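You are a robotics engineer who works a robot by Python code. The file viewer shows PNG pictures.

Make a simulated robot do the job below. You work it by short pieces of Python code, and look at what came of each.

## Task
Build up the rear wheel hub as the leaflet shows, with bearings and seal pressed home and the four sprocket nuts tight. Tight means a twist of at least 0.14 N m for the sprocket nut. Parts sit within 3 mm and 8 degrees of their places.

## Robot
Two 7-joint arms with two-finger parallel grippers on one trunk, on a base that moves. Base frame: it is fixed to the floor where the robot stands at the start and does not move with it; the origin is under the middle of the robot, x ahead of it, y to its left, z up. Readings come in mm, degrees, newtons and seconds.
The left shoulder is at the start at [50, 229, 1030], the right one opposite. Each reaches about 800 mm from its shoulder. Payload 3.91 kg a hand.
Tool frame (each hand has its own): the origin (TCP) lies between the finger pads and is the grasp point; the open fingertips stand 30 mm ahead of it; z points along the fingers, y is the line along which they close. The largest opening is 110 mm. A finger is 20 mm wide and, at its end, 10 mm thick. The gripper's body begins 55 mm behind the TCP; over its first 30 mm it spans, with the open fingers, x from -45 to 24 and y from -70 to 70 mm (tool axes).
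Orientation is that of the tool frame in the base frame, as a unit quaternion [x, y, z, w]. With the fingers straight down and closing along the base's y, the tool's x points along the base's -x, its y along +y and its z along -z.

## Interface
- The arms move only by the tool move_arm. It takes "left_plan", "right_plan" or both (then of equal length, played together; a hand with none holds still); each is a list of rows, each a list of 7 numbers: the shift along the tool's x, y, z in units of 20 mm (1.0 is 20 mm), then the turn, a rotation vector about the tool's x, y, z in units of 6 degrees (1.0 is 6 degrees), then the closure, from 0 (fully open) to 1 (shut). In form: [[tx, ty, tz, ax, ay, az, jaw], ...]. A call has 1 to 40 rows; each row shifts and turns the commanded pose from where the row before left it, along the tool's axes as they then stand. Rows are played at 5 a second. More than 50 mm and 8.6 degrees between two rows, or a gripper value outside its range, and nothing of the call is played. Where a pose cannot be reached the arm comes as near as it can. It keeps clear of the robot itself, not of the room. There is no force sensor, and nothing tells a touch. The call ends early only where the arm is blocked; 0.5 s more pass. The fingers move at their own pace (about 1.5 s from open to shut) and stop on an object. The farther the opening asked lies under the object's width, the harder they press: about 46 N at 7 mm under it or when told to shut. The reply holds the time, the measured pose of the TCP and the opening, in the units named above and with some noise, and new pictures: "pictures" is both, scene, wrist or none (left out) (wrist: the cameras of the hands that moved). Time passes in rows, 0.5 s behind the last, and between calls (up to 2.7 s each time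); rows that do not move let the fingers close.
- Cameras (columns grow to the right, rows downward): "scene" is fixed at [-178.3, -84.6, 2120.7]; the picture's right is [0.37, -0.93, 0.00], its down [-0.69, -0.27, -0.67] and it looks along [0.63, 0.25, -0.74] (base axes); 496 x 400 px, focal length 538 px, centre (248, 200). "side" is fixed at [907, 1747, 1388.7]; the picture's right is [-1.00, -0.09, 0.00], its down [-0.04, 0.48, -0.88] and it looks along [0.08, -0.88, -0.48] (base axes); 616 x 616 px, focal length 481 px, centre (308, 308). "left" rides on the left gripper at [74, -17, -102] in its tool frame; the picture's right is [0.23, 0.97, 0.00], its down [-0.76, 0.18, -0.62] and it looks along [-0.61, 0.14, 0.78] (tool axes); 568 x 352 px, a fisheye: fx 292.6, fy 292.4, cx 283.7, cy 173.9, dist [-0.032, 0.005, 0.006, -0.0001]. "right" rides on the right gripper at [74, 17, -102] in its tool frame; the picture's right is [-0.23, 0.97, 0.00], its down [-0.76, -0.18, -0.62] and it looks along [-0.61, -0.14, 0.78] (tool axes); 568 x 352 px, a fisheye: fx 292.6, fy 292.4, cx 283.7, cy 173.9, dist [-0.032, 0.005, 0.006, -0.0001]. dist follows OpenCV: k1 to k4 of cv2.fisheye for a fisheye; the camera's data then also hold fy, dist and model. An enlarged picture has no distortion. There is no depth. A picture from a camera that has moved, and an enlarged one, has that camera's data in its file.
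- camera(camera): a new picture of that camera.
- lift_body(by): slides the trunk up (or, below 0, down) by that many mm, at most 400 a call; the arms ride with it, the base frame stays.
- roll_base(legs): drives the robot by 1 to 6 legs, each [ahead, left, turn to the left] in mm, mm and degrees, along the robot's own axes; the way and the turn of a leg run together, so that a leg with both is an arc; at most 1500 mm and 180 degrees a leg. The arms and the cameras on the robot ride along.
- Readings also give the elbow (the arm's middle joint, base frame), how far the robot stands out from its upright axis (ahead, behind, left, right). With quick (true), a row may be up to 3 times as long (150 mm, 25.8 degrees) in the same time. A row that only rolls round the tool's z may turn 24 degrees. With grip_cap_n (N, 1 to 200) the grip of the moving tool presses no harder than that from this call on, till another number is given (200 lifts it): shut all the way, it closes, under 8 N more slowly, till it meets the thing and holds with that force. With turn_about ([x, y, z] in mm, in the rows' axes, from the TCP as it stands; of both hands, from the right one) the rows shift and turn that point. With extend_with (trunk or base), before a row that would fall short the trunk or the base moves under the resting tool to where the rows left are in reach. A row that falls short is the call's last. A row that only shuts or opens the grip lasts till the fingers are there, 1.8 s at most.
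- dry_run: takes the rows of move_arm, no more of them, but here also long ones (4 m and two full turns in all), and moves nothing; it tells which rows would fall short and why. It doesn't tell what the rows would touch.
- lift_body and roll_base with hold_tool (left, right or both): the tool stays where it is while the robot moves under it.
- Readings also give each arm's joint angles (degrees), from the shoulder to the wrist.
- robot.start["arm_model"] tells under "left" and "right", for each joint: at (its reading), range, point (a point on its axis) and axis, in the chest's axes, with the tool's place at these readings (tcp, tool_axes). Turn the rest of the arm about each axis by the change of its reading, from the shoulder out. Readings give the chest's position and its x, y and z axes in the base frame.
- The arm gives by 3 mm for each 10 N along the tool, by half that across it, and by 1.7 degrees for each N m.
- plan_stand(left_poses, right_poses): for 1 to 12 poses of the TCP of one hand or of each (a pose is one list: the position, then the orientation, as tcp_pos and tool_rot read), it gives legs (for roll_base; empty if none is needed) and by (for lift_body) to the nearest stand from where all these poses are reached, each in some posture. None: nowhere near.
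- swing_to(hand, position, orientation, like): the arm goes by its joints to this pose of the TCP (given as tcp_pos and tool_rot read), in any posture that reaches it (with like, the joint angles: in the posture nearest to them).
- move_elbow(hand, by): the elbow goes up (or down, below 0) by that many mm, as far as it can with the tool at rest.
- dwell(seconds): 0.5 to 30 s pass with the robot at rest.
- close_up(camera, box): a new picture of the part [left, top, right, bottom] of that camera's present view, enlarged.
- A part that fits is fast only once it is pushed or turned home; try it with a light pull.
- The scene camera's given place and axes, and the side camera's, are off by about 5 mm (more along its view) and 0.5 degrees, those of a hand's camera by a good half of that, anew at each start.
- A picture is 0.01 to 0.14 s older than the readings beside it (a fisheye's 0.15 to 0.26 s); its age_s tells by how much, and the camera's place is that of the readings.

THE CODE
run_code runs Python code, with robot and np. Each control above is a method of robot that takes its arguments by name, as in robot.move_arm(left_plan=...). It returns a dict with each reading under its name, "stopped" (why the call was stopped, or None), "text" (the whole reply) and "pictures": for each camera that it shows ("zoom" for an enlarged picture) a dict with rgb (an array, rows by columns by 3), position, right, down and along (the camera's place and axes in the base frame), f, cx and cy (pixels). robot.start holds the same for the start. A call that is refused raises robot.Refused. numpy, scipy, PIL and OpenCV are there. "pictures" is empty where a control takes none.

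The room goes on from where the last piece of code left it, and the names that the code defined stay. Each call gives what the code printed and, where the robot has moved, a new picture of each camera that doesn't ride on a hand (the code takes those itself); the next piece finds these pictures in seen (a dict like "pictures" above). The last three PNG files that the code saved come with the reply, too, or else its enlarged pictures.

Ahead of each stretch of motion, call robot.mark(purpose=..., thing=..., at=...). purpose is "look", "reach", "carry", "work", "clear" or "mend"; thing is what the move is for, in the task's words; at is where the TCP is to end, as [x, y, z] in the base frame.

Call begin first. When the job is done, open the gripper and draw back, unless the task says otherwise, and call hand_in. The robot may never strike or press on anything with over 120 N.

Request:
begin()

```text
The code runs in /workdir/runs/start0.
t: 0.0
left_tcp_pos: [301.6, 184.5, 1102.7]
left_tool_rot: [0.0, 1.0, -0.001, -0.001]
left_opening: 110.1
left_joint angles: [121.7, 47.2, -72.3, 114.1, 130.0, -115.2, 79.7]
left_elbow: [236.1, 442.6, 1152.1]
right_tcp_pos: [405.7, -93.9, 1039.4]
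right_tool_rot: [0.0, 1.0, 0.0, 0.0]
right_opening: 109.9
right_joint angles: [103.1, 27.1, -69.3, 98.1, -73.3, 114.0, -103.1]
right_elbow: [325.8, -352.6, 1100.0]
trunk travel left (down, up): [-250.0, 253.0]
robot x, y, heading: [0.1, -0.8, 0.1]
stands out: [451.0, 295.0, 509.0, 420.0]
chest position: [-0.7, -0.2, 1029.9]
chest axes: [[1.0, 0.0, 0.0], [0.0, 1.0, 0.0], [0.0, 0.0, 1.0]]
at 0 s; pictures: scene, side
```

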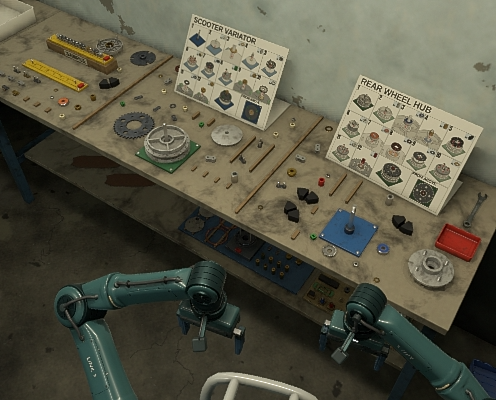

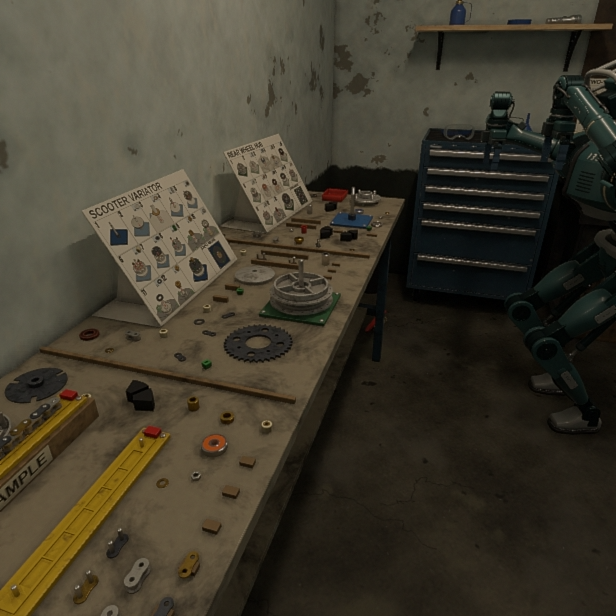

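```python
from PIL import Image
import os
print(os.getcwd())
print(robot.start.keys())
print(robot.start['arm_model'])
def sv(r,name,key='zoom'):
    p=r['pictures'][key]; Image.fromarray(p['rgb']).save(name); return p
r=robot.close_up(camera='scene',box=[320,70,490,220]); p=sv(r,'a.png'); print(p['rgb'].shape,{k:v for k,v in p.items() if k!='rgb'})
r=robot.close_up(camera='scene',box=[240,130,400,290]); sv(r,'b.png')
r=robot.close_up(camera='scene',box=[340,170,496,310]); sv(r,'c.png')
```

```text
/workdir/runs/start0
dict_keys(['stopped', 'text', 't', 'left_tcp_pos', 'left_tool_rot', 'left_opening', 'left_joint angles', 'left_elbow', 'right_tcp_pos', 'right_tool_rot', 'right_opening', 'right_joint angles', 'right_elbow', 'trunk travel left (down, up)', 'robot x, y, heading', 'stands out', 'chest position', 'chest axes', 'pictures', 'arm_model'])
{'left': {'at': [121.73, 47.25, -72.34, 114.06, 129.98, -115.15, 79.68], 'range': [[-66.0, 170.0], [-23.0, 147.0], [-147.0, 147.0], [2.0, 144.0], [-164.0, 164.0], [-115.0, 115.0], [-172.0, 172.0]], 'point': [[50.0, 164.6, 0.0], [50.0, 229.0, 0.0], [103.7, 297.3, 33.2], [237.7, 443.7, 123.2], [267.4, 366.4, 175.7], [300.5, 184.8, 262.6], [300.5, 184.8, 207.6]], 'axis': [[0.0, -1.0, 0.0], [-0.5259, 0.0, 0.8506], [-0.5774, -0.7343, -0.357], [0.6905, -0.2059, -0.6934], [-0.1624, 0.89, -0.426], [-0.9838, -0.1794, 0.0002], [0.0, 0.0011, 1.0]], 'slides': [False, False, False, False, False, False, False], 'tcp': [300.5, 184.6, 72.6], 'tool_axes': [[-1.0, -0.0002, 0.0], [-0.0002, 1.0, -0.0011], [0.0, -0.0011, -1.0]]}, 'right': {'at': [103.14, 27.05, -69.31, 98.13, -73.26, 114.05, -103.12], 'range': [[-66.0, 170.0], [-23.0, 147.0], [-147.0, 147.0], [2.0, 144.0], [-164.0, 164.0], [-115.0, 115.0], [-172.0, 172.0]], 'point': [[50.0, -164.6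, 0.0], [50.0, -229.0, 0.0], [130.7, -271.3, 18.8], [325.5, -353.3, 71.6], [363.6, -274.6, 116.0], [406.0, -93.2, 199.1], [406.0, -93.2, 144.1]], 'axis': [[0.0, -1.0, 0.0], [0.2273, 0.0, -0.9738], [0.8673, -0.4548, 0.2024], [-0.3691, -0.3147, 0.8745], [0.2079, 0.8891, 0.4077], [-0.9737, 0.2276, 0.0002], [-0.0002, 0.0003, -1.0]], 'slides': [False, False, False, False, False, False, False], 'tcp': [406.0, -93.2, 9.1], 'tool_axes': [[-1.0, 0.0006, 0.0002], [0.0006, 1.0, 0.0003], [-0.0002, 0.0003, -1.0]]}}
(400, 496, 3) {'position': array([-178.3,  -84.6, 2120.7]), 'right': array([ 0.3667, -0.9303,  0.    ]), 'down': array([-0.6888, -0.2715, -0.6721]), 'along': array([ 0.6253,  0.2465, -0.7404]), 'f': 1436.1, 'cx': -165.3, 'cy': 346.7, 'age_s': 0.045}
at 0 s; pictures: a.png, b.png, c.png
```

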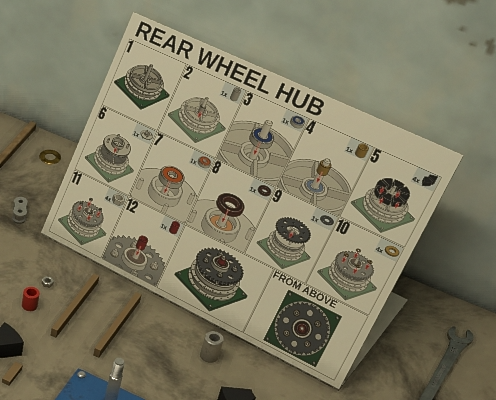

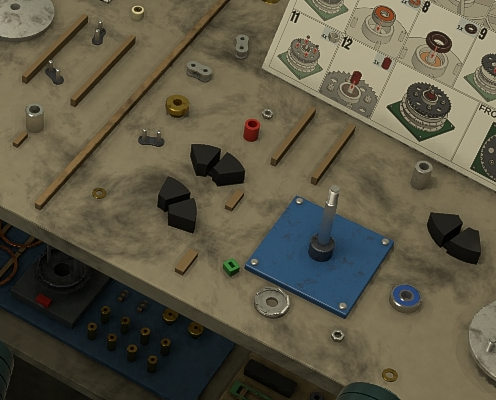

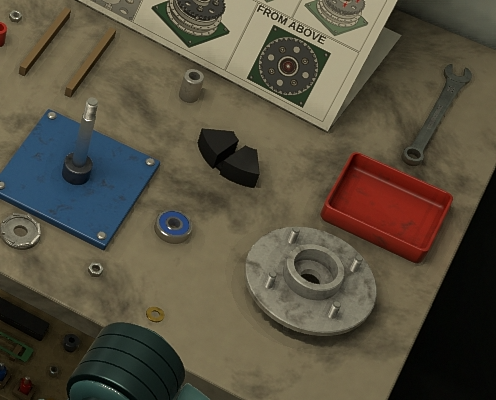

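```python
def zoom(cam,box,name,scale=2):
    r=robot.close_up(camera=cam,box=box); p=r['pictures']['zoom']
    im=Image.fromarray(p['rgb']); 
    if scale!=1: im=im.resize((im.width*scale,im.height*scale),Image.LANCZOS)
    im.save(name); return p
zoom('scene',[340,80,420,145],'a.png')
zoom('scene',[400,100,480,165],'b.png')
zoom('scene',[325,115,405,180],'c.png')
```

```text
at 0 s; pictures: a.png, b.png, c.png
```

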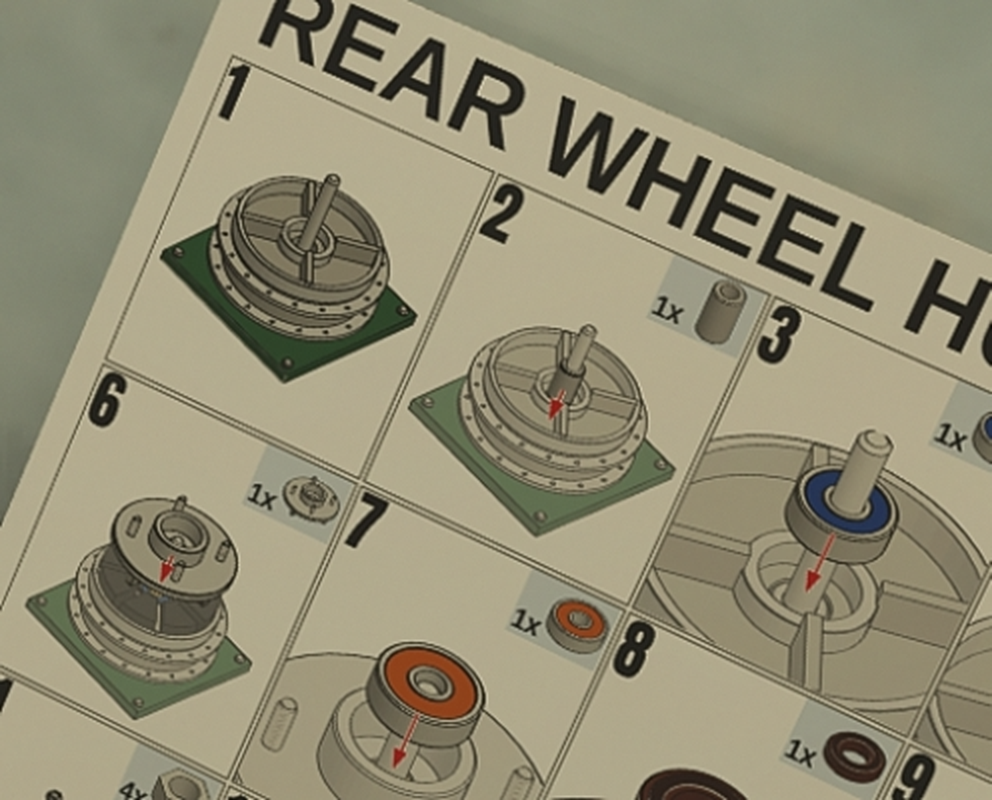

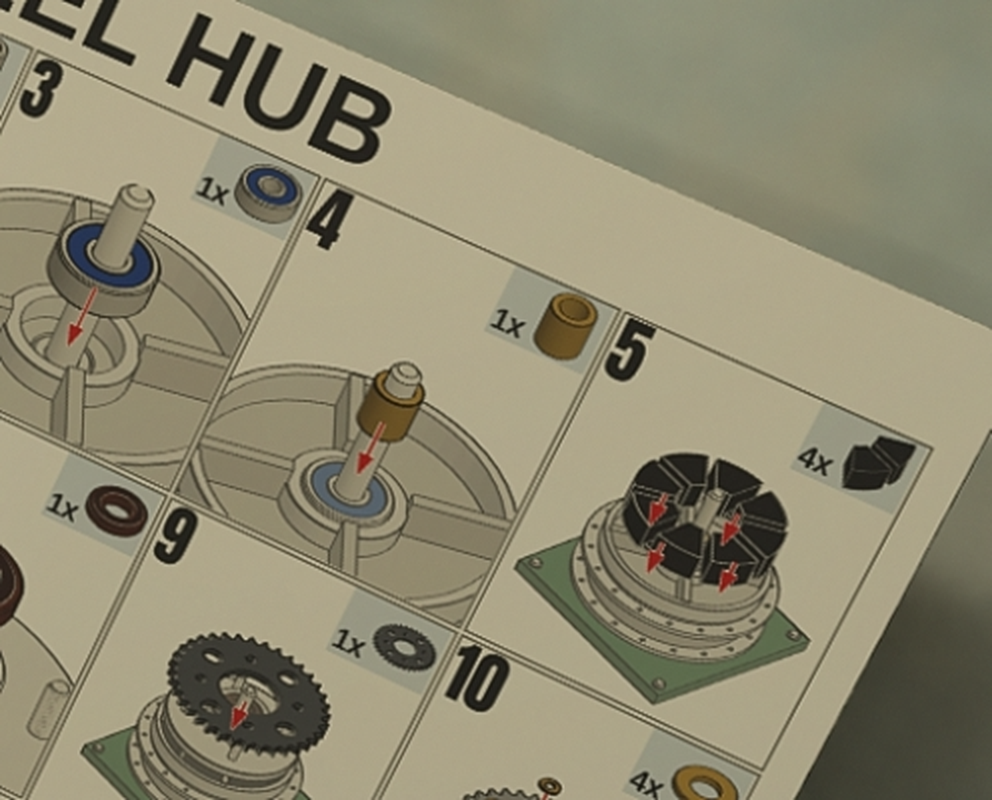

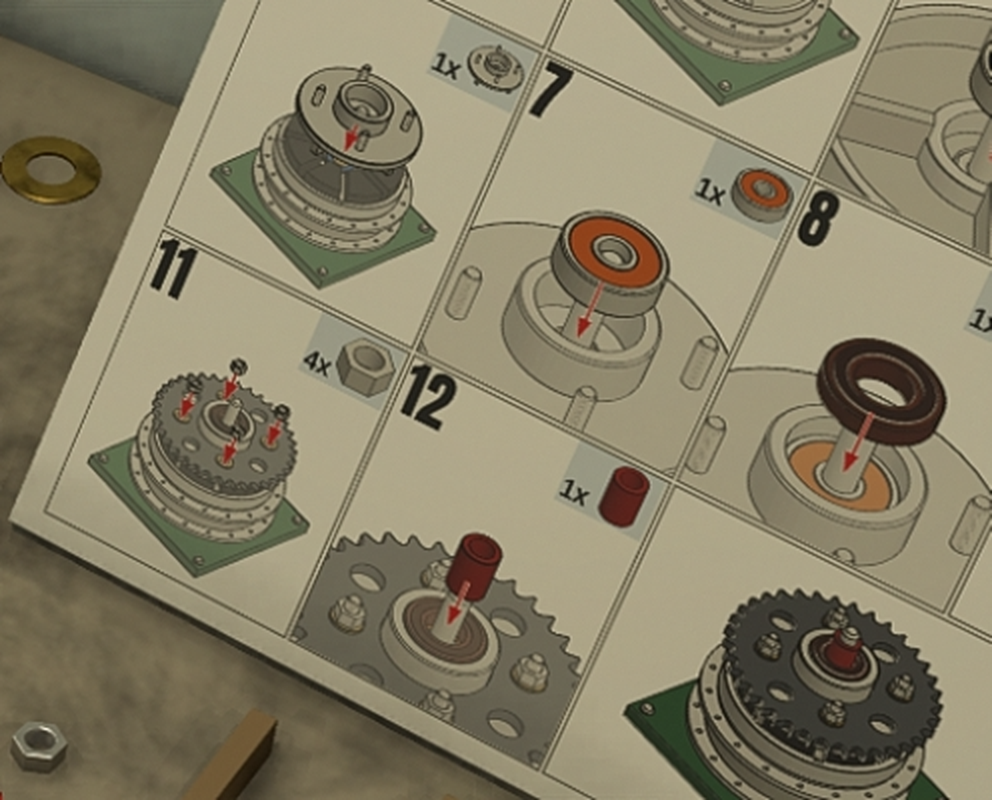

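```python
zoom('scene',[375,145,460,215],'a.png')
zoom('scene',[100,95,220,190],'b.png')
zoom('scene',[180,95,320,215],'c.png')
```

```text
at 0 s; pictures: a.png, b.png, c.png
```

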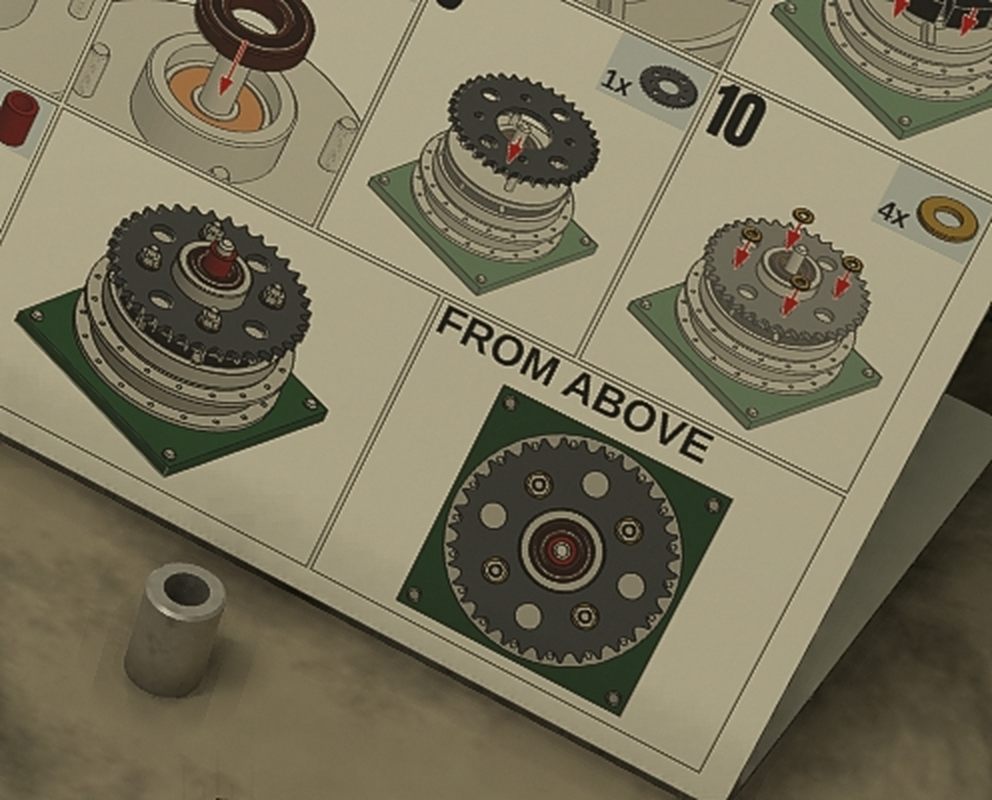

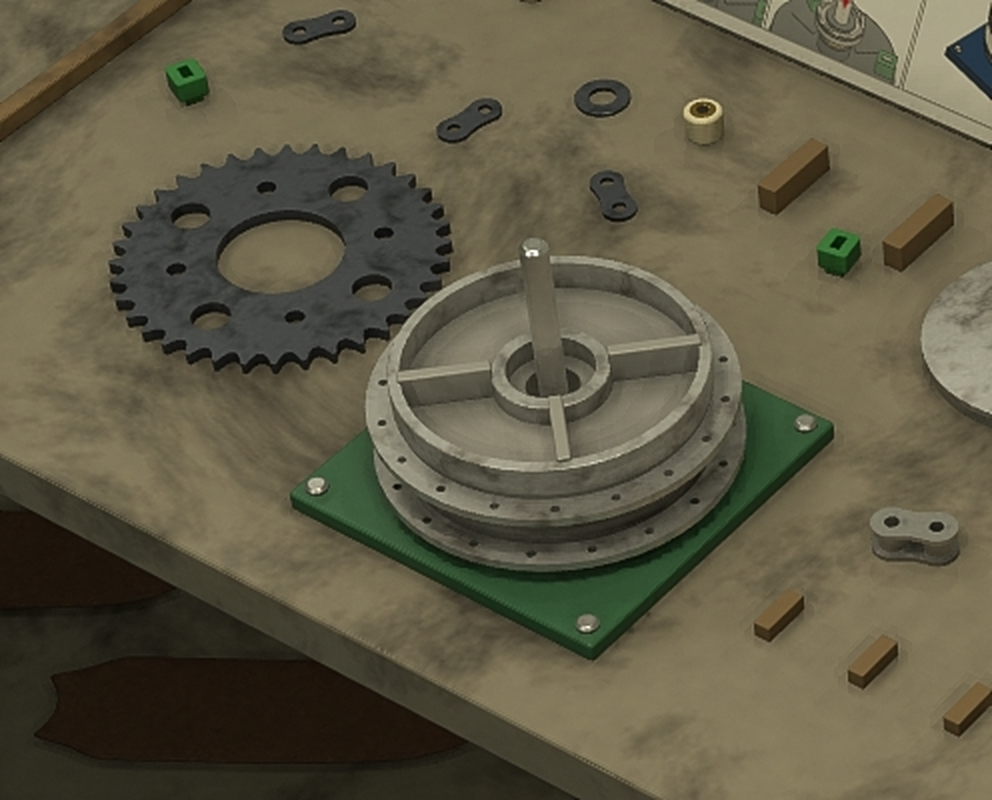

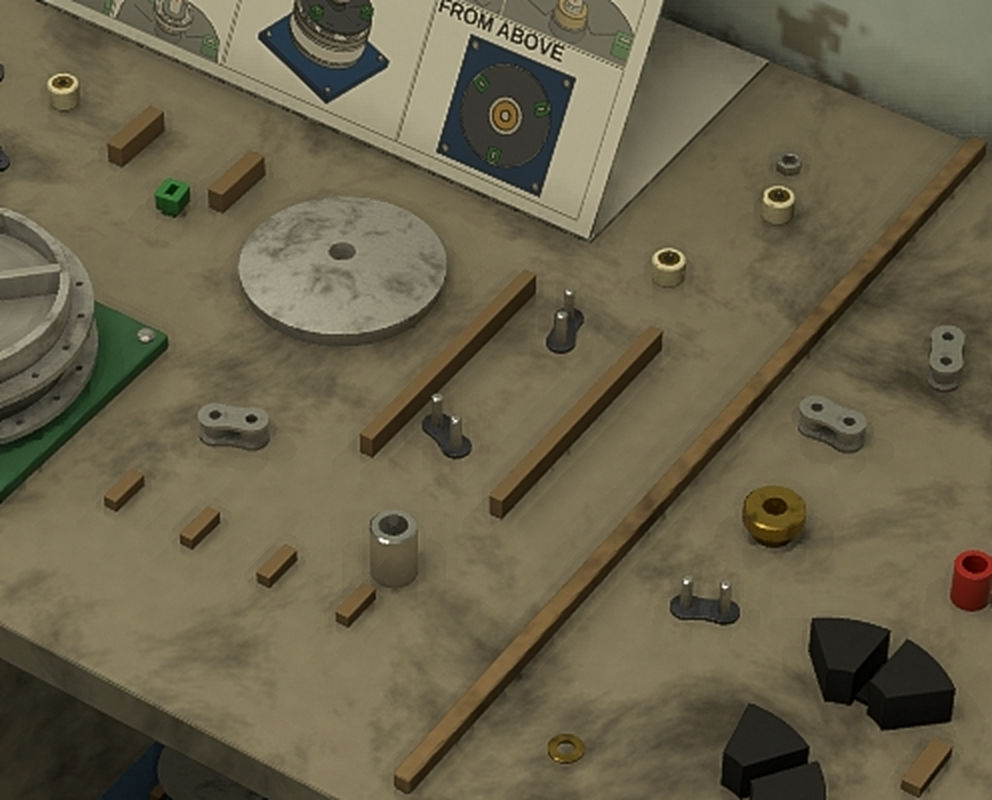

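```python
zoom('scene',[0,30,130,135],'a.png')
zoom('scene',[70,25,200,130],'b.png')
zoom('scene',[170,10,300,135],'c.png')
```

```text
at 0 s; pictures: a.png, b.png, c.png
```

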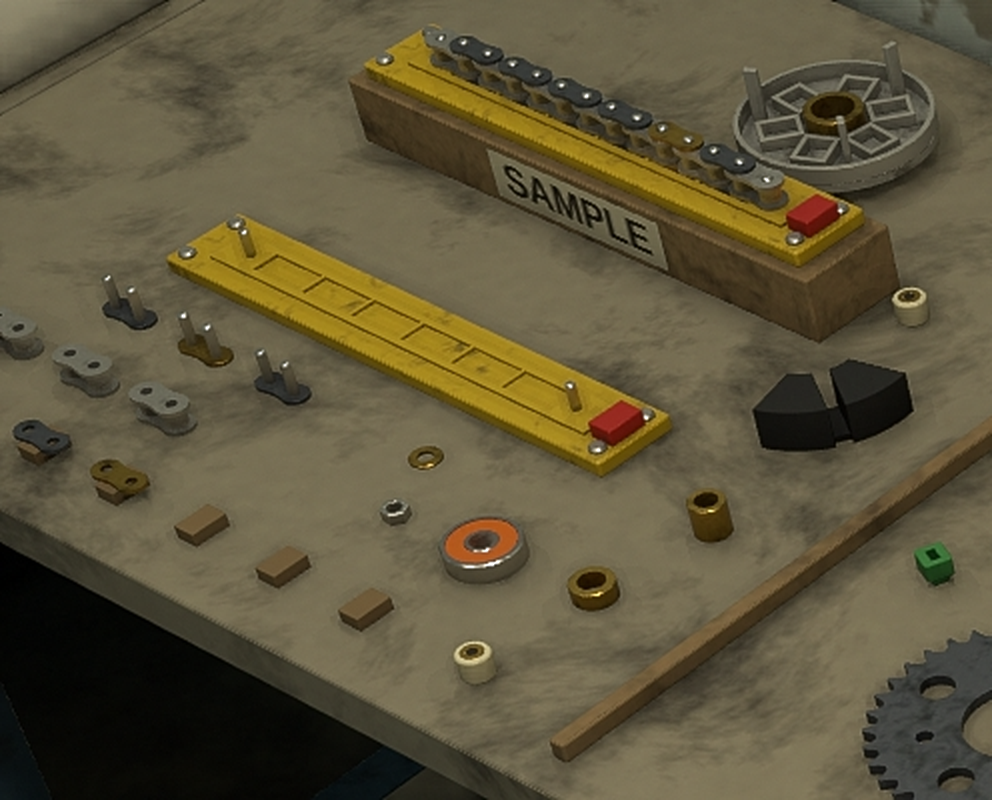

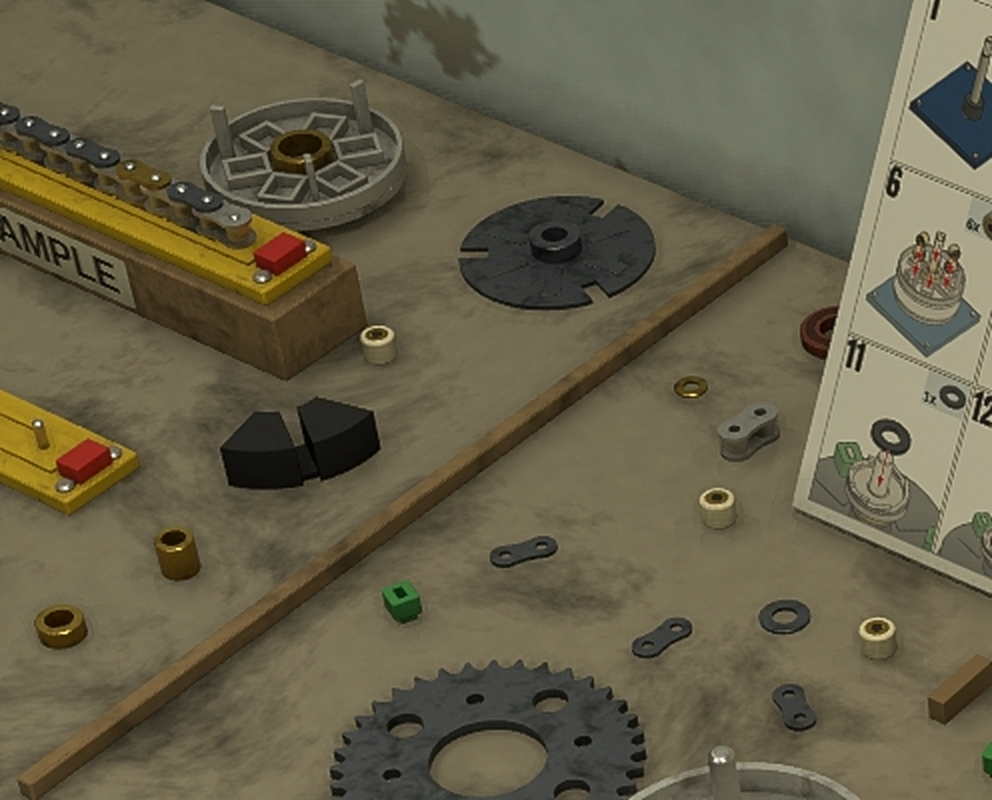

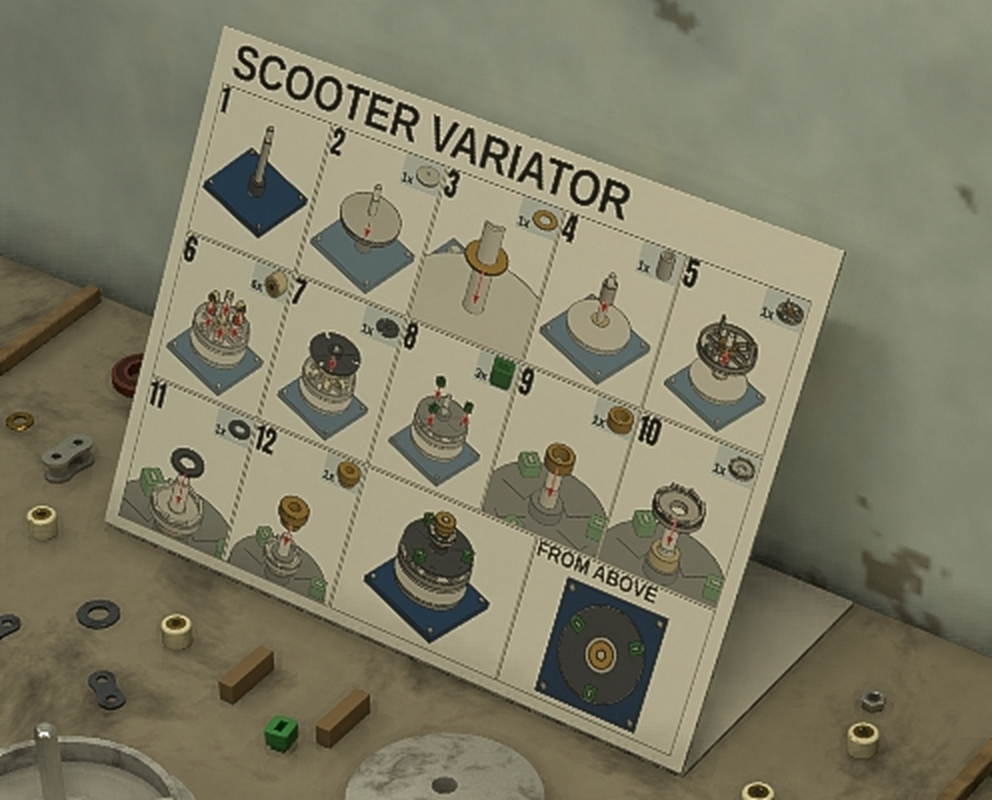

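```python
zoom('side',[100,370,310,616],'a.png',1.5 if False else 2)
zoom('side',[60,270,300,420],'b.png')
zoom('side',[220,170,420,330],'c.png')
```

```text
at 0 s; pictures: a.png, b.png, c.png
```

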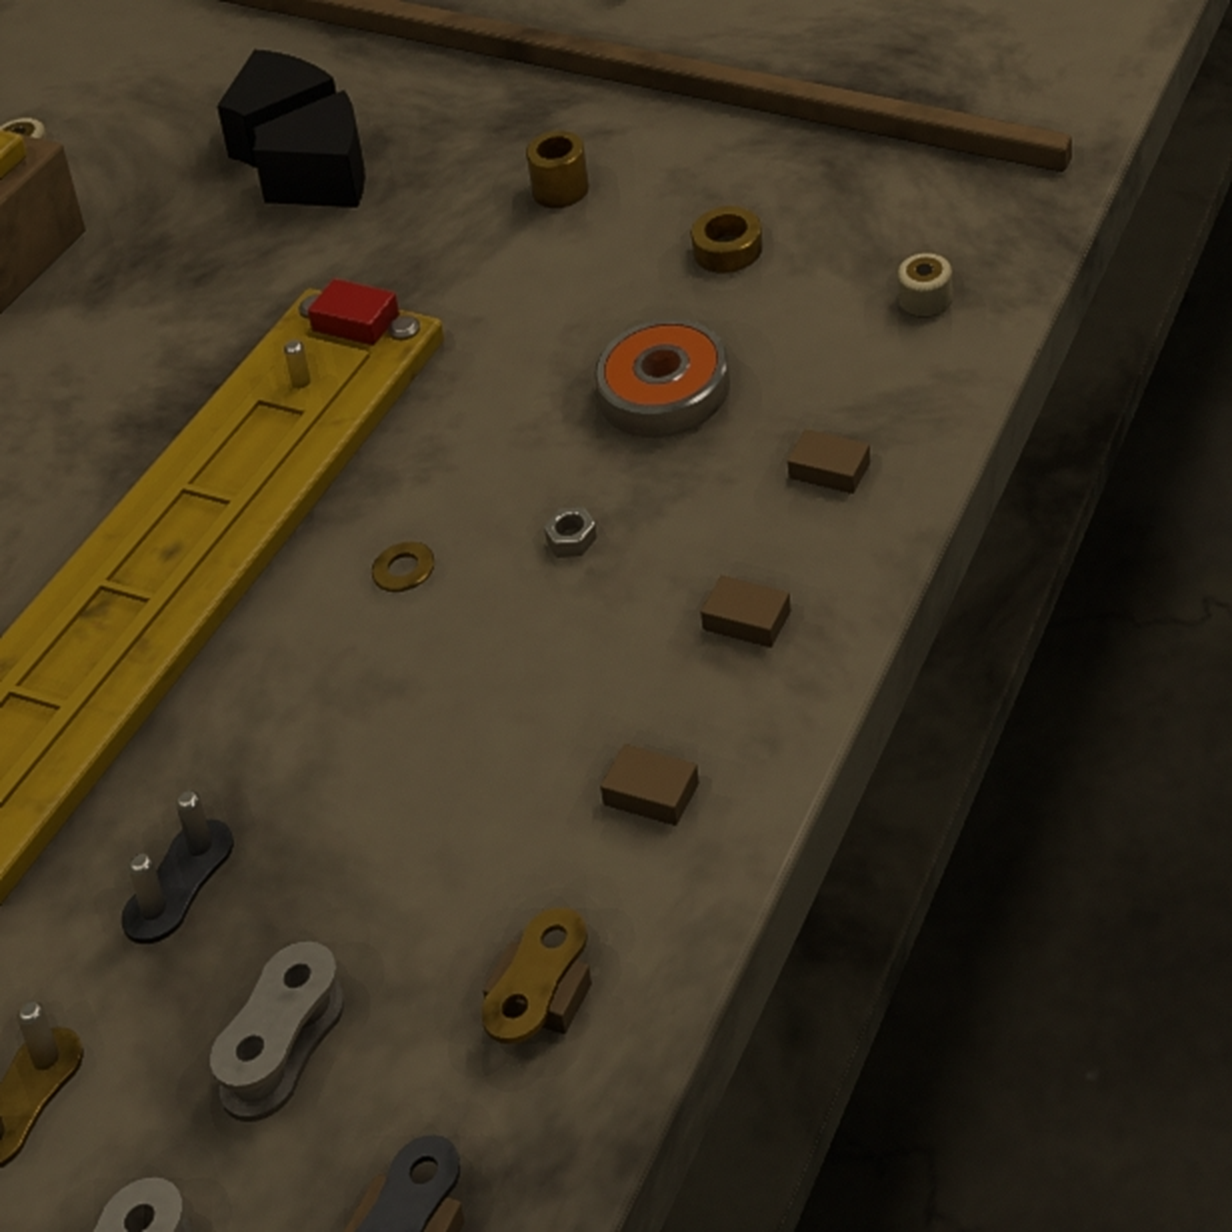

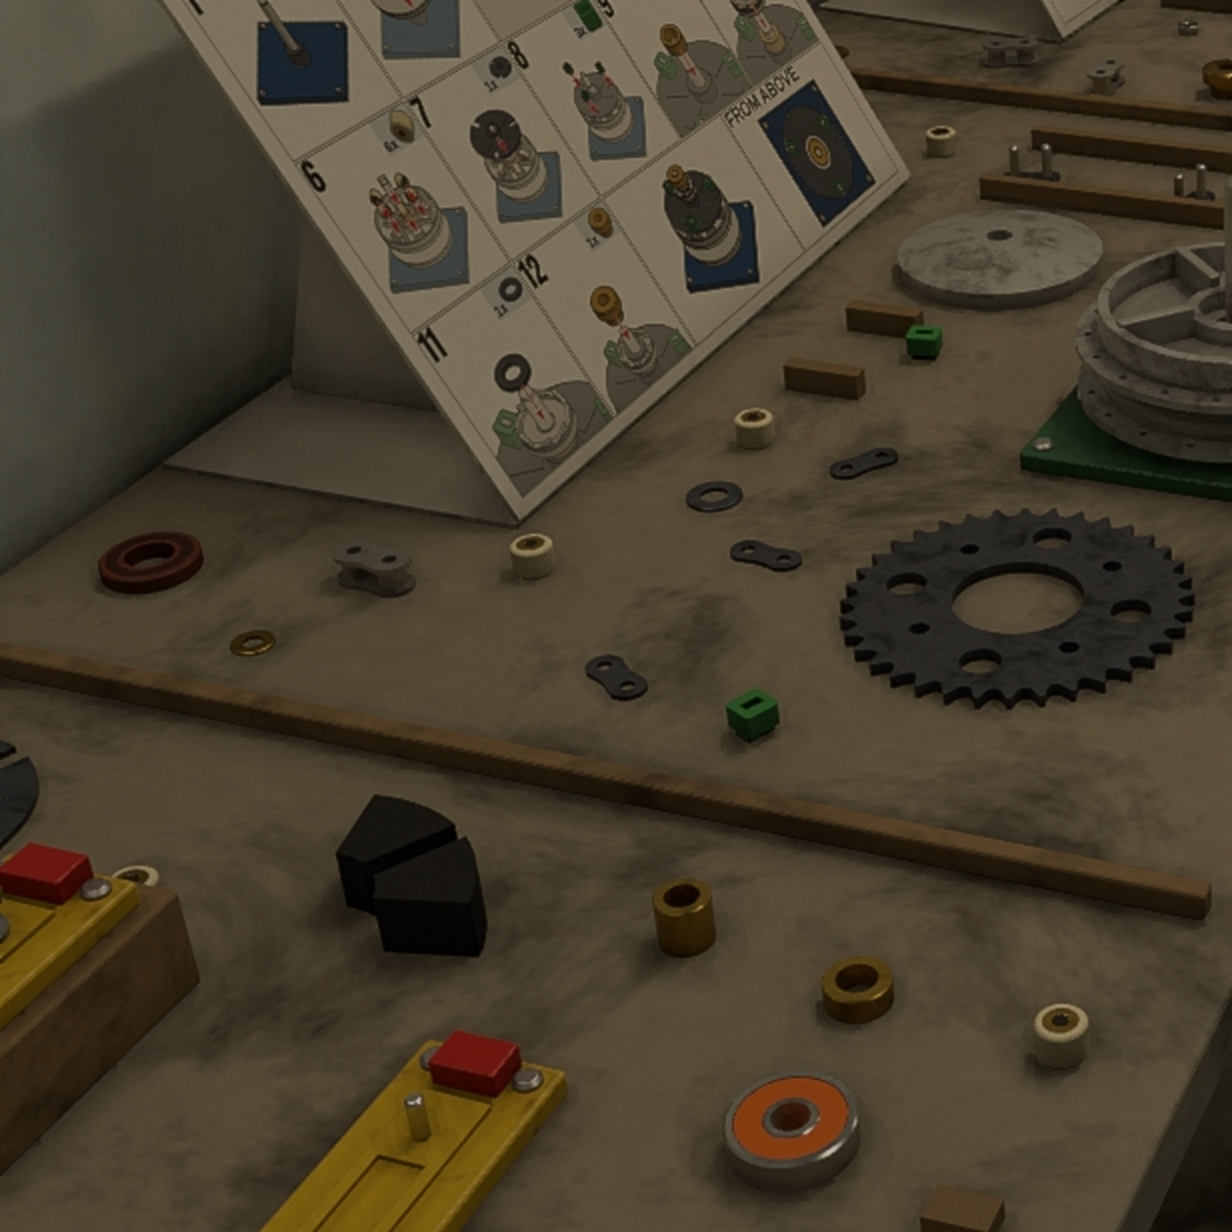

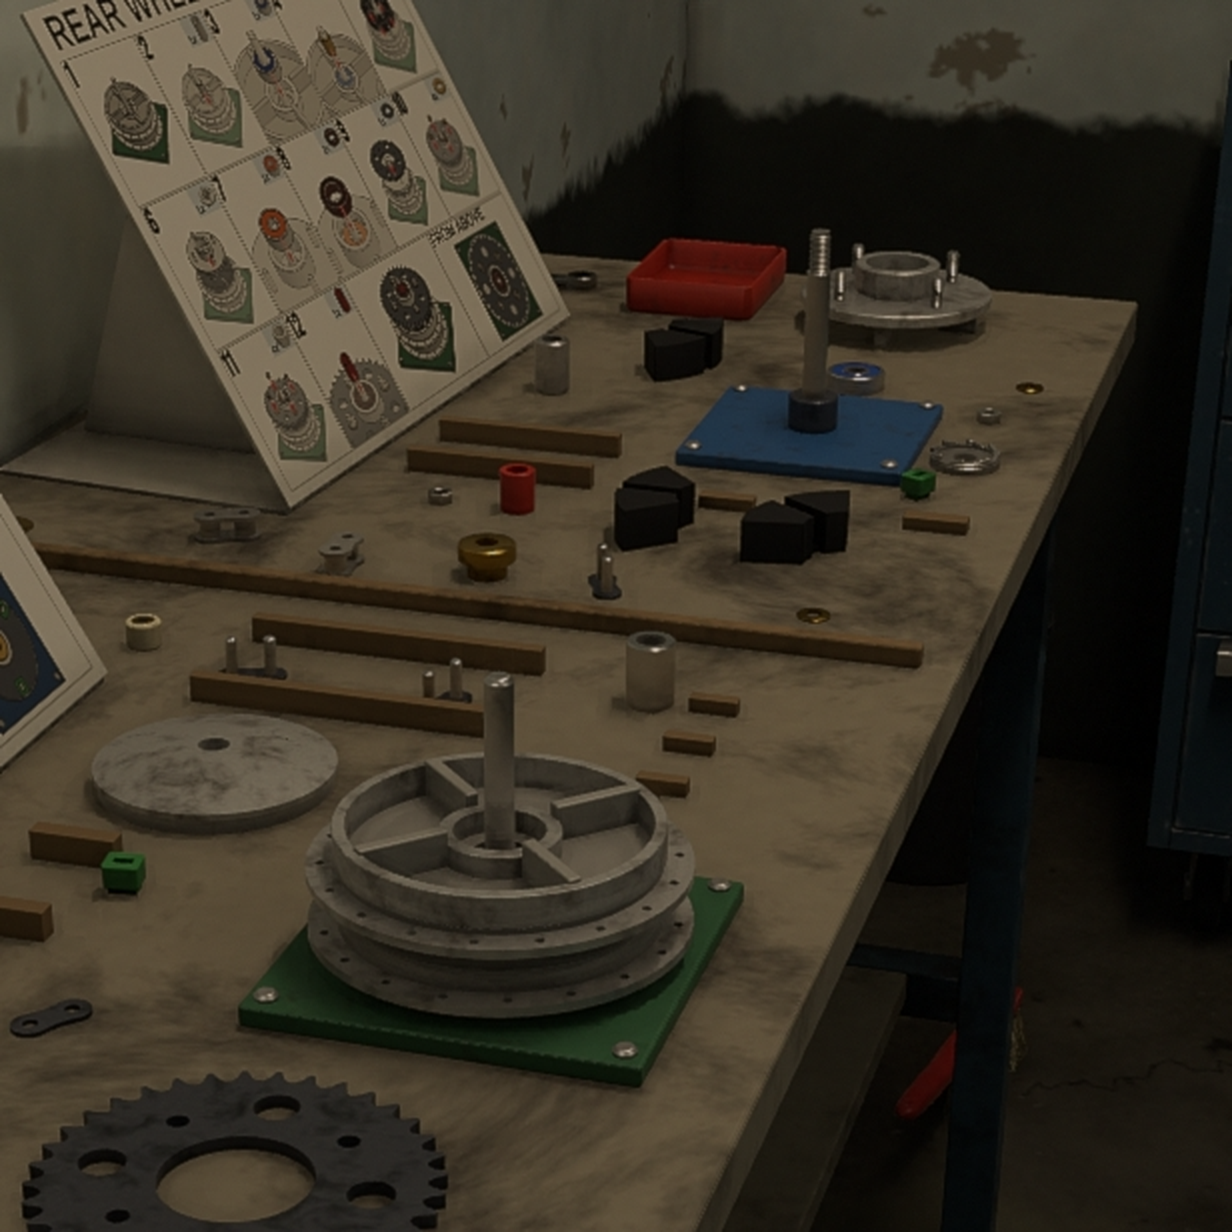

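```python
import cv2, pickle
from scipy.spatial.transform import Rotation as Rot
from scipy.optimize import least_squares
from PIL import ImageDraw
np.set_printoptions(precision=2,suppress=True,linewidth=150)
S=robot.start['pictures']
for k in S: print(k,{a:b for a,b in S[k].items() if a!='rgb'})
def ray(p,u,v):
    if p.get('dist') is not None:
        K=np.array([[p['f'],0,p['cx']],[0,p.get('fy',p['f']),p['cy']],[0,0,1.]])
        xy=cv2.fisheye.undistortPoints(np.array([[[u,v]]],float),K,np.array(p['dist'],float))[0,0]
        x,y=xy
    else:
        x=(u-p['cx'])/p['f']; y=(v-p['cy'])/p['f']
    d=np.array(p['along'])+x*np.array(p['right'])+y*np.array(p['down'])
    return np.array(p['position'],float), d/np.linalg.norm(d)
def proj(p,X):
    X=np.atleast_2d(X)-np.array(p['position'])
    c=np.stack([X@np.array(p['right']),X@np.array(p['down']),X@np.array(p['along'])],1)
    if p.get('dist') is not None:
        r=np.hypot(c[:,0],c[:,1])+1e-12; th=np.arctan2(r,c[:,2]); k=p['dist']
        td=th*(1+k[0]*th**2+k[1]*th**4+k[2]*th**6+k[3]*th**8)
        return np.stack([p['f']*td*c[:,0]/r+p['cx'],p.get('fy',p['f'])*td*c[:,1]/r+p['cy']],1)
    return np.stack([p['f']*c[:,0]/c[:,2]+p['cx'],p['f']*c[:,1]/c[:,2]+p['cy']],1)
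def onz(p,u,v,z):
    o,d=ray(p,u,v); return o+d*(z-o[2])/d[2]
def tri(*rays):
    A=np.zeros((3,3));b=np.zeros(3)
    for o,d in rays:
        M=np.eye(3)-np.outer(d,d);A+=M;b+=M@o
    X=np.linalg.solve(A,b)
    return X,[round(float(np.linalg.norm(np.cross(X-o,d))),2) for o,d in rays]
def Z(cam,box):
    return robot.close_up(camera=cam,box=box)['pictures']['zoom']
zs1=Z('scene',[100,95,220,190]); zd1=Z('side',[220,170,420,330]); zs2=Z('scene',[0,30,130,135]); zd2=Z('side',[100,370,310,616]); zs3=Z('scene',[240,130,400,290]); zs4=Z('scene',[340,170,496,310]); zd3=Z('side',[60,270,300,420]); zs5=Z('scene',[70,25,200,130])
def T(pa,a,pb,b,sa=2,sb=2): 
    X,e=tri(ray(pa,a[0]/sa,a[1]/sa),ray(pb,b[0]/sb,b[1]/sb)); return X,e
print('axle top',T(zs1,(534,247),zd1,(499,680)))
print('screw fl',T(zs1,(317,485),zd1,(624,1049)))
print('screw fr',T(zs1,(587,623),zd1,(719,885)))
print('sprocket c',T(zs1,(281,252),zd3,(1018,597)))
print('washer L',T(zs2,(426,457),zd2,(403,565)))
print('nut L',T(zs2,(395,507),zd2,(570,524)))
print('orange',T(zs2,(482,541),zd2,(661,362)))
print('brass',T(zs2,(707,499),zd2,(556,147)))
print('washer 2',T(zs5,(690,386),zd3,(253,642)))
print('washer 3',T(zs3,(99,193),zd1,(813,615),1))
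print('washer 4',T(zs4,(155,314),zd1,(1029,388),1))
print('red',T(zs3,(252,123),zd1,(517,469),1))
print('tubeA',T(zs3,(34,109),zd1,(650,640),1))
print('tubeB',T(zs3,(423,166),zd1,(552,340),1))
print('blue',T(zs4,(173,222),zd1,(857,371),1))
```

```text
scene {'position': array([-178.3,  -84.6, 2120.7]), 'right': array([ 0.37, -0.93,  0.  ]), 'down': array([-0.69, -0.27, -0.67]), 'along': array([ 0.63,  0.25, -0.74]), 'f': 538.5, 'cx': 248.0, 'cy': 200.0, 'age_s': 0.045}
right {'position': array([ 332.1,  -75.4, 1140.8]), 'right': array([ 0.23,  0.97, -0.  ]), 'down': array([ 0.76, -0.18,  0.62]), 'along': array([ 0.61, -0.14, -0.78]), 'f': 292.6, 'cx': 283.7, 'cy': 173.9, 'fy': 292.4, 'dist': array([-0.03,  0.01,  0.01, -0.  ]), 'model': 'fisheye', 'age_s': 0.217}
left {'position': array([ 226. ,  168.4, 1205.3]), 'right': array([-0.23,  0.97, -0.  ]), 'down': array([0.76, 0.18, 0.62]), 'along': array([ 0.61,  0.14, -0.78]), 'f': 292.6, 'cx': 283.7, 'cy': 173.9, 'fy': 292.4, 'dist': array([-0.03,  0.01,  0.01, -0.  ]), 'model': 'fisheye', 'age_s': 0.247}
side {'position': array([ 907. , 1747. , 1388.7]), 'right': array([-1.  , -0.09,  0.  ]), 'down': array([-0.04,  0.48, -0.88]), 'along': array([ 0.08, -0.88, -0.48]), 'f': 481.1, 'cx': 308.0, 'cy': 308.0, 'age_s': 0.046}
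axle top (array([1024.6 ,  694.12,  946.64]), [5.64, 5.64])
screw fl (array([968.46, 782.23, 835.06]), [4.7, 4.7])
screw fr (array([938.04, 639.09, 833.22]), [4.3, 4.3])
sprocket c (array([1099.94,  875.51,  830.1 ]), [5.89, 5.89])
washer L (array([1170.86, 1268.91,  830.42]), [7.1, 7.1])
nut L (array([1124.61, 1253.93,  835.32]), [6.88, 6.88])
orange (array([1113.  , 1191.56,  840.01]), [6.36, 6.36])
brass (array([1175.88, 1097.8 ,  846.55]), [7.34, 7.34])
washer 2 (array([1412.57,  930.16,  826.28]), [7.7, 7.7])
washer 3 (array([901.35, 299.84, 820.41]), [3.17, 3.17])
washer 4 (array([ 767.61, -109.14,  817.02]), [1.47, 1.47])
red (array([1071.21,  147.71,  843.25]), [4.14, 4.14])
tubeA (array([979.88, 422.55, 853.89]), [4.08, 4.08])
tubeB (array([1071.03,  -78.92,  850.49]), [3.46, 3.46])
blue (array([ 878.14, -101.29,  828.43]), [2.84, 2.84])
at 0 s; pictures: 022_zoom.png, 023_zoom.png, 024_zoom.png
```

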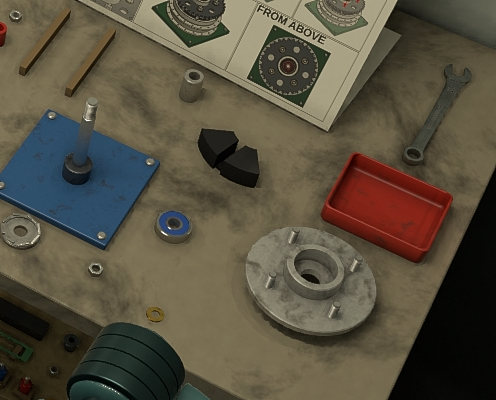

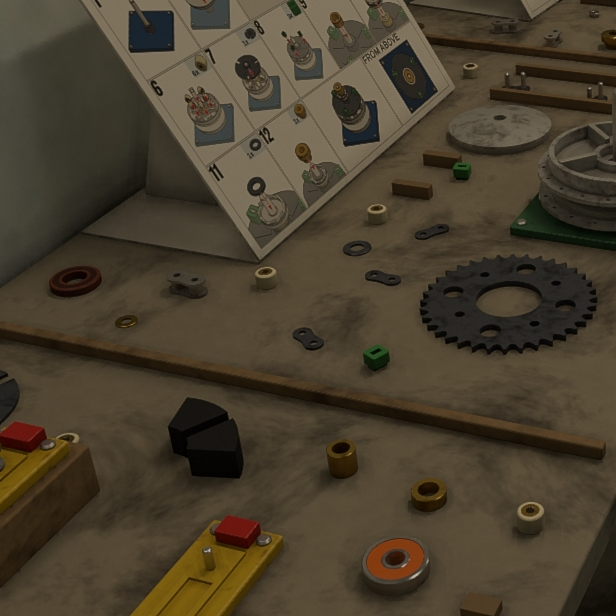

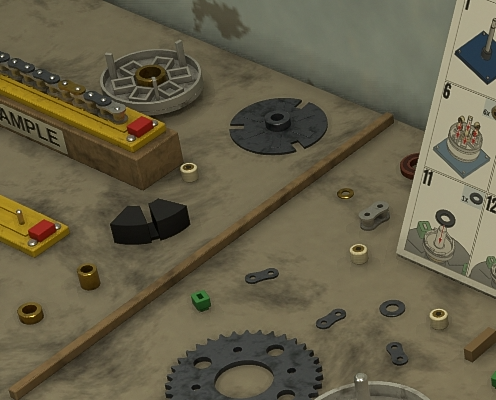

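```python
obs=[ # name, pa, a, sa, pb, b, sb, height above the bench (None unknown)
('axle',zs1,(534,247),2,zd1,(499,680),2,None),
('s1',zs1,(317,485),2,zd1,(624,1049),2,'s'),
('s2',zs1,(587,623),2,zd1,(719,885),2,'s'),
('spr',zs1,(281,252),2,zd3,(1018,597),2,None),
('w1',zs2,(426,457),2,zd2,(403,565),2,2),
('n1',zs2,(395,507),2,zd2,(570,524),2,None),
('or',zs2,(482,541),2,zd2,(661,362),2,None),
('br',zs2,(707,499),2,zd2,(556,147),2,None),
('w2',zs5,(690,386),2,zd3,(253,642),2,2),
('w3',zs3,(99,193),1,zd1,(813,615),2,2),
('w4',zs4,(155,314),1,zd1,(1029,388),2,2),
('red',zs3,(252,123),1,zd1,(517,469),2,None),
('tA',zs3,(34,109),1,zd1,(650,640),2,None),
('tB',zs3,(423,166),1,zd1,(552,340),2,None),
('blue',zs4,(173,222),1,zd1,(857,371),2,None),
('dw',zs5,(784,615),2,zd3,(714,495),2,2),
('vax',zs4,(93,102),1,zd1,(820,233),2,None),
]
def corr(p,c):
    R=Rot.from_rotvec(np.radians(c[3:6])).as_matrix(); q=dict(p)
    q['position']=np.array(p['position'])+c[:3]
    for k in('right','down','along'): q[k]=R@np.array(p[k])
    return q
X0=np.array([T(o[1],o[2],o[4],o[5],o[3],o[6])[0] for o in obs])
def res(x):
    ca,cb,zt,zs=x[:6],x[6:12],x[12],x[13]; X=x[14:].reshape(-1,3); r=[]
    for o,P in zip(obs,X):
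        r+=list((proj(corr(o[1],ca),P)[0]-np.array(o[2])/o[3])/0.7)
        r+=list((proj(corr(o[4],cb),P)[0]-np.array(o[5])/o[6])/0.7)
        if o[7]=='s': r.append((P[2]-zs)/0.3)
        elif o[7] is not None: r.append((P[2]-zt-o[7])/0.3)
    r+=list(ca[:3]/4)+list(ca[3:]/0.35)+list(cb[:3]/4)+list(cb[3:]/0.35)
    return np.array(r)
sol=least_squares(res,np.r_[np.zeros(12),822,834,X0.ravel()])
ca,cb=sol.x[:6],sol.x[6:12]; ZT=sol.x[12]; print(ca,cb,ZT,sol.cost)
for o,P in zip(obs,sol.x[14:].reshape(-1,3)): print(o[0],P, round(P[2]-ZT,1))
sc=corr(S['scene'],ca)
e1=onz(sc,0,100,ZT);e2=onz(sc,446,333,ZT);print(e1,e2,np.degrees(np.arctan2(*(e1-e2)[[0,1]])))
def ortho(p,cx,cy,z,half,res=0.25,rot=0):
    # top view: up = +x (turned by rot), right = -y
    if np.isscalar(half): half=(half,half)
    nu=int(2*half[0]/res); nv=int(2*half[1]/res)
    U,V=np.meshgrid((np.arange(nu)-nu/2)*res,(np.arange(nv)-nv/2)*res)
    c,s=np.cos(np.radians(rot)),np.sin(np.radians(rot))
    X=np.stack([cx-V*c+U*s,cy-V*s-U*c,np.full_like(U,z)],-1).reshape(-1,3)
    uv=proj(p,X).reshape(nv,nu,2).astype(np.float32)
    behind=((X-np.array(p['position']))@np.array(p['along'])).reshape(nv,nu)<0
    uv[behind]=-10
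    return cv2.remap(np.ascontiguousarray(p['rgb']),uv[...,0],uv[...,1],cv2.INTER_CUBIC)
im=ortho(sc,1150,550,ZT,(1100,600),1.5)
Image.fromarray(im).save('a.png')
```

```text
[ 0.13 -0.77 -1.76 -0.29  0.28  0.13] [-0.13  0.77  1.76 -0.15  0.06 -0.28] 818.9888939586787 3.5115337731026055
axle [1015.83  685.73  943.99] 125.0
s1 [959.83 772.99 831.02] 12.0
s2 [928.69 630.08 830.91] 11.9
spr [1092.23  866.94  825.03] 6.0
w1 [1165.96 1261.75  820.96] 2.0
n1 [1119.33 1246.39  825.81] 6.8
or [1107.3  1183.59  831.47] 12.5
br [1169.63 1090.01  839.16] 20.2
w2 [1405.42  923.36  820.94] 2.0
w3 [890.97 292.12 820.97] 2.0
w4 [ 756.17 -114.46  820.99] 2.0
red [1060.44  141.47  844.36] 25.4
tA [970.03 414.6  853.25] 34.3
tB [1059.46  -83.69  853.27] 34.3
blue [ 866.76 -106.46  832.04] 13.0
dw [1248.65  787.08  821.09] 2.1
vax [894.37   3.06 946.72] 127.7
[1033.33 1426.96  818.99] [ 660.44 -322.6   818.99] 12.031624966220194
at 0 s; pictures: a.png
```

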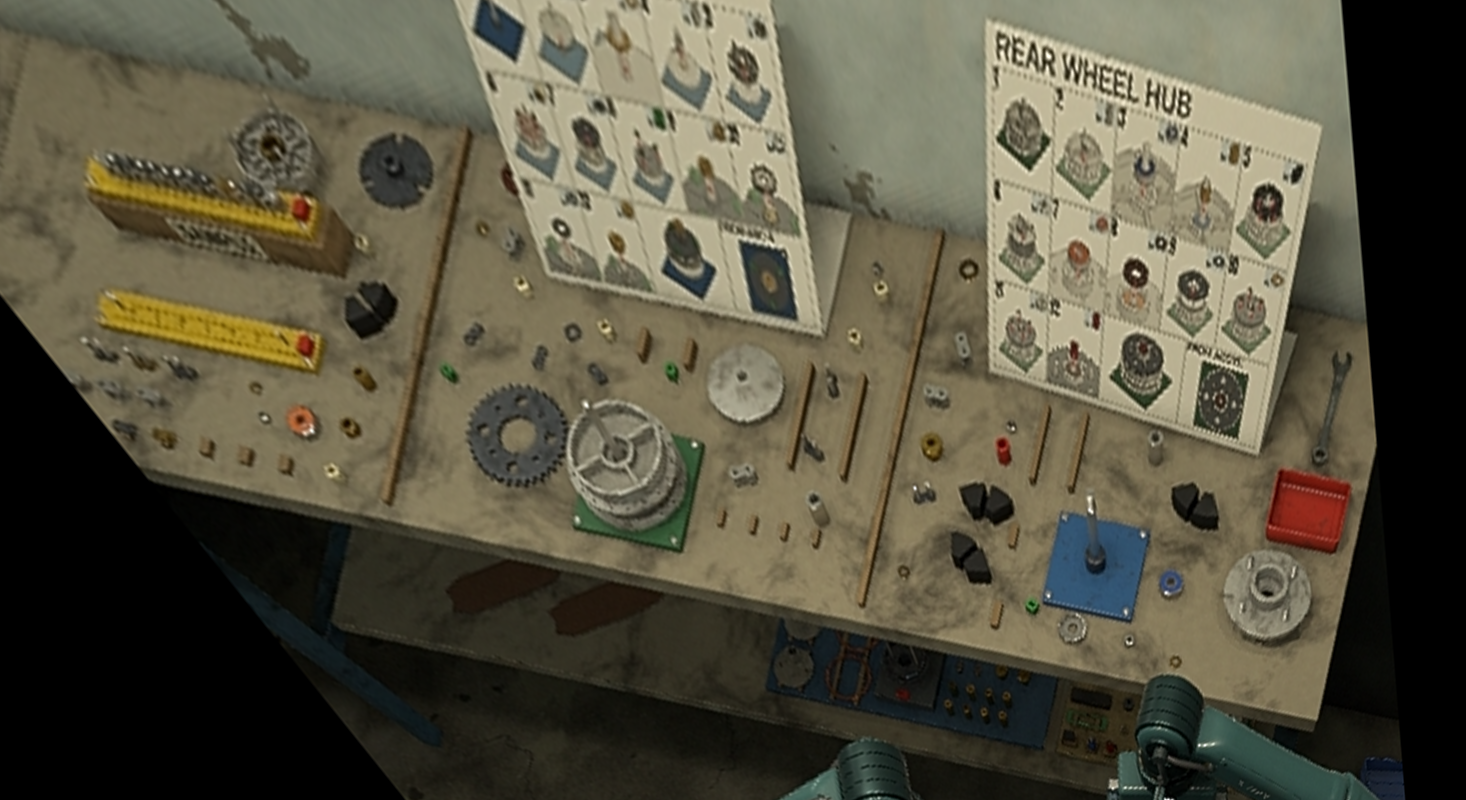

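```python
def crop(cam,c,h,out=500):
    # square crop round pixel c with half-size h, via a 6x zoom
    W,H=(496,400) if cam=='scene' else (616,616)
    p=Z(cam,[c[0]-W/12,c[1]-H/12,c[0]+W/12,c[1]+H/12])
    base=S[cam]; k=p['f']/base['f']
    u=(c[0]-base['cx'])*k+p['cx']; v=(c[1]-base['cy'])*k+p['cy']
    im=Image.fromarray(p['rgb']).resize((out,out),Image.LANCZOS,box=(u-h*k,v-h*k,u+h*k,v+h*k))
    return np.array(im)
sd=corr(S['side'],cb)
tA=np.array([970,414.6,838]); tB=np.array([1059.5,-83.7,838])
row1=[crop('scene',proj(sc,tA)[0],10,400),crop('scene',proj(sc,tB)[0],10,400),crop('side',proj(sd,tA)[0],10,400),crop('side',proj(sd,tB)[0],10,400)]
row2=[crop('scene',(398.5,105),7,400),crop('scene',(386,110),12,400),crop('scene',(261.5,51.5),6,400),crop('scene',(252,58),12,400)]
Image.fromarray(np.vstack([np.hstack(row1),np.hstack(row2)])).save('a.png')
for nm,P in(('A',tA),('B',tB)): print(nm,np.linalg.norm(P-sc['position']),(P-sc['position'])@sc['along'],(P-sd['position'])@sd['along'])
```

```text
A 1791.3894319302228 1789.1269251127878 1435.9598333395152
B 1781.190200847208 1723.0148668371394 1879.607053917174
at 0 s; pictures: a.png
```

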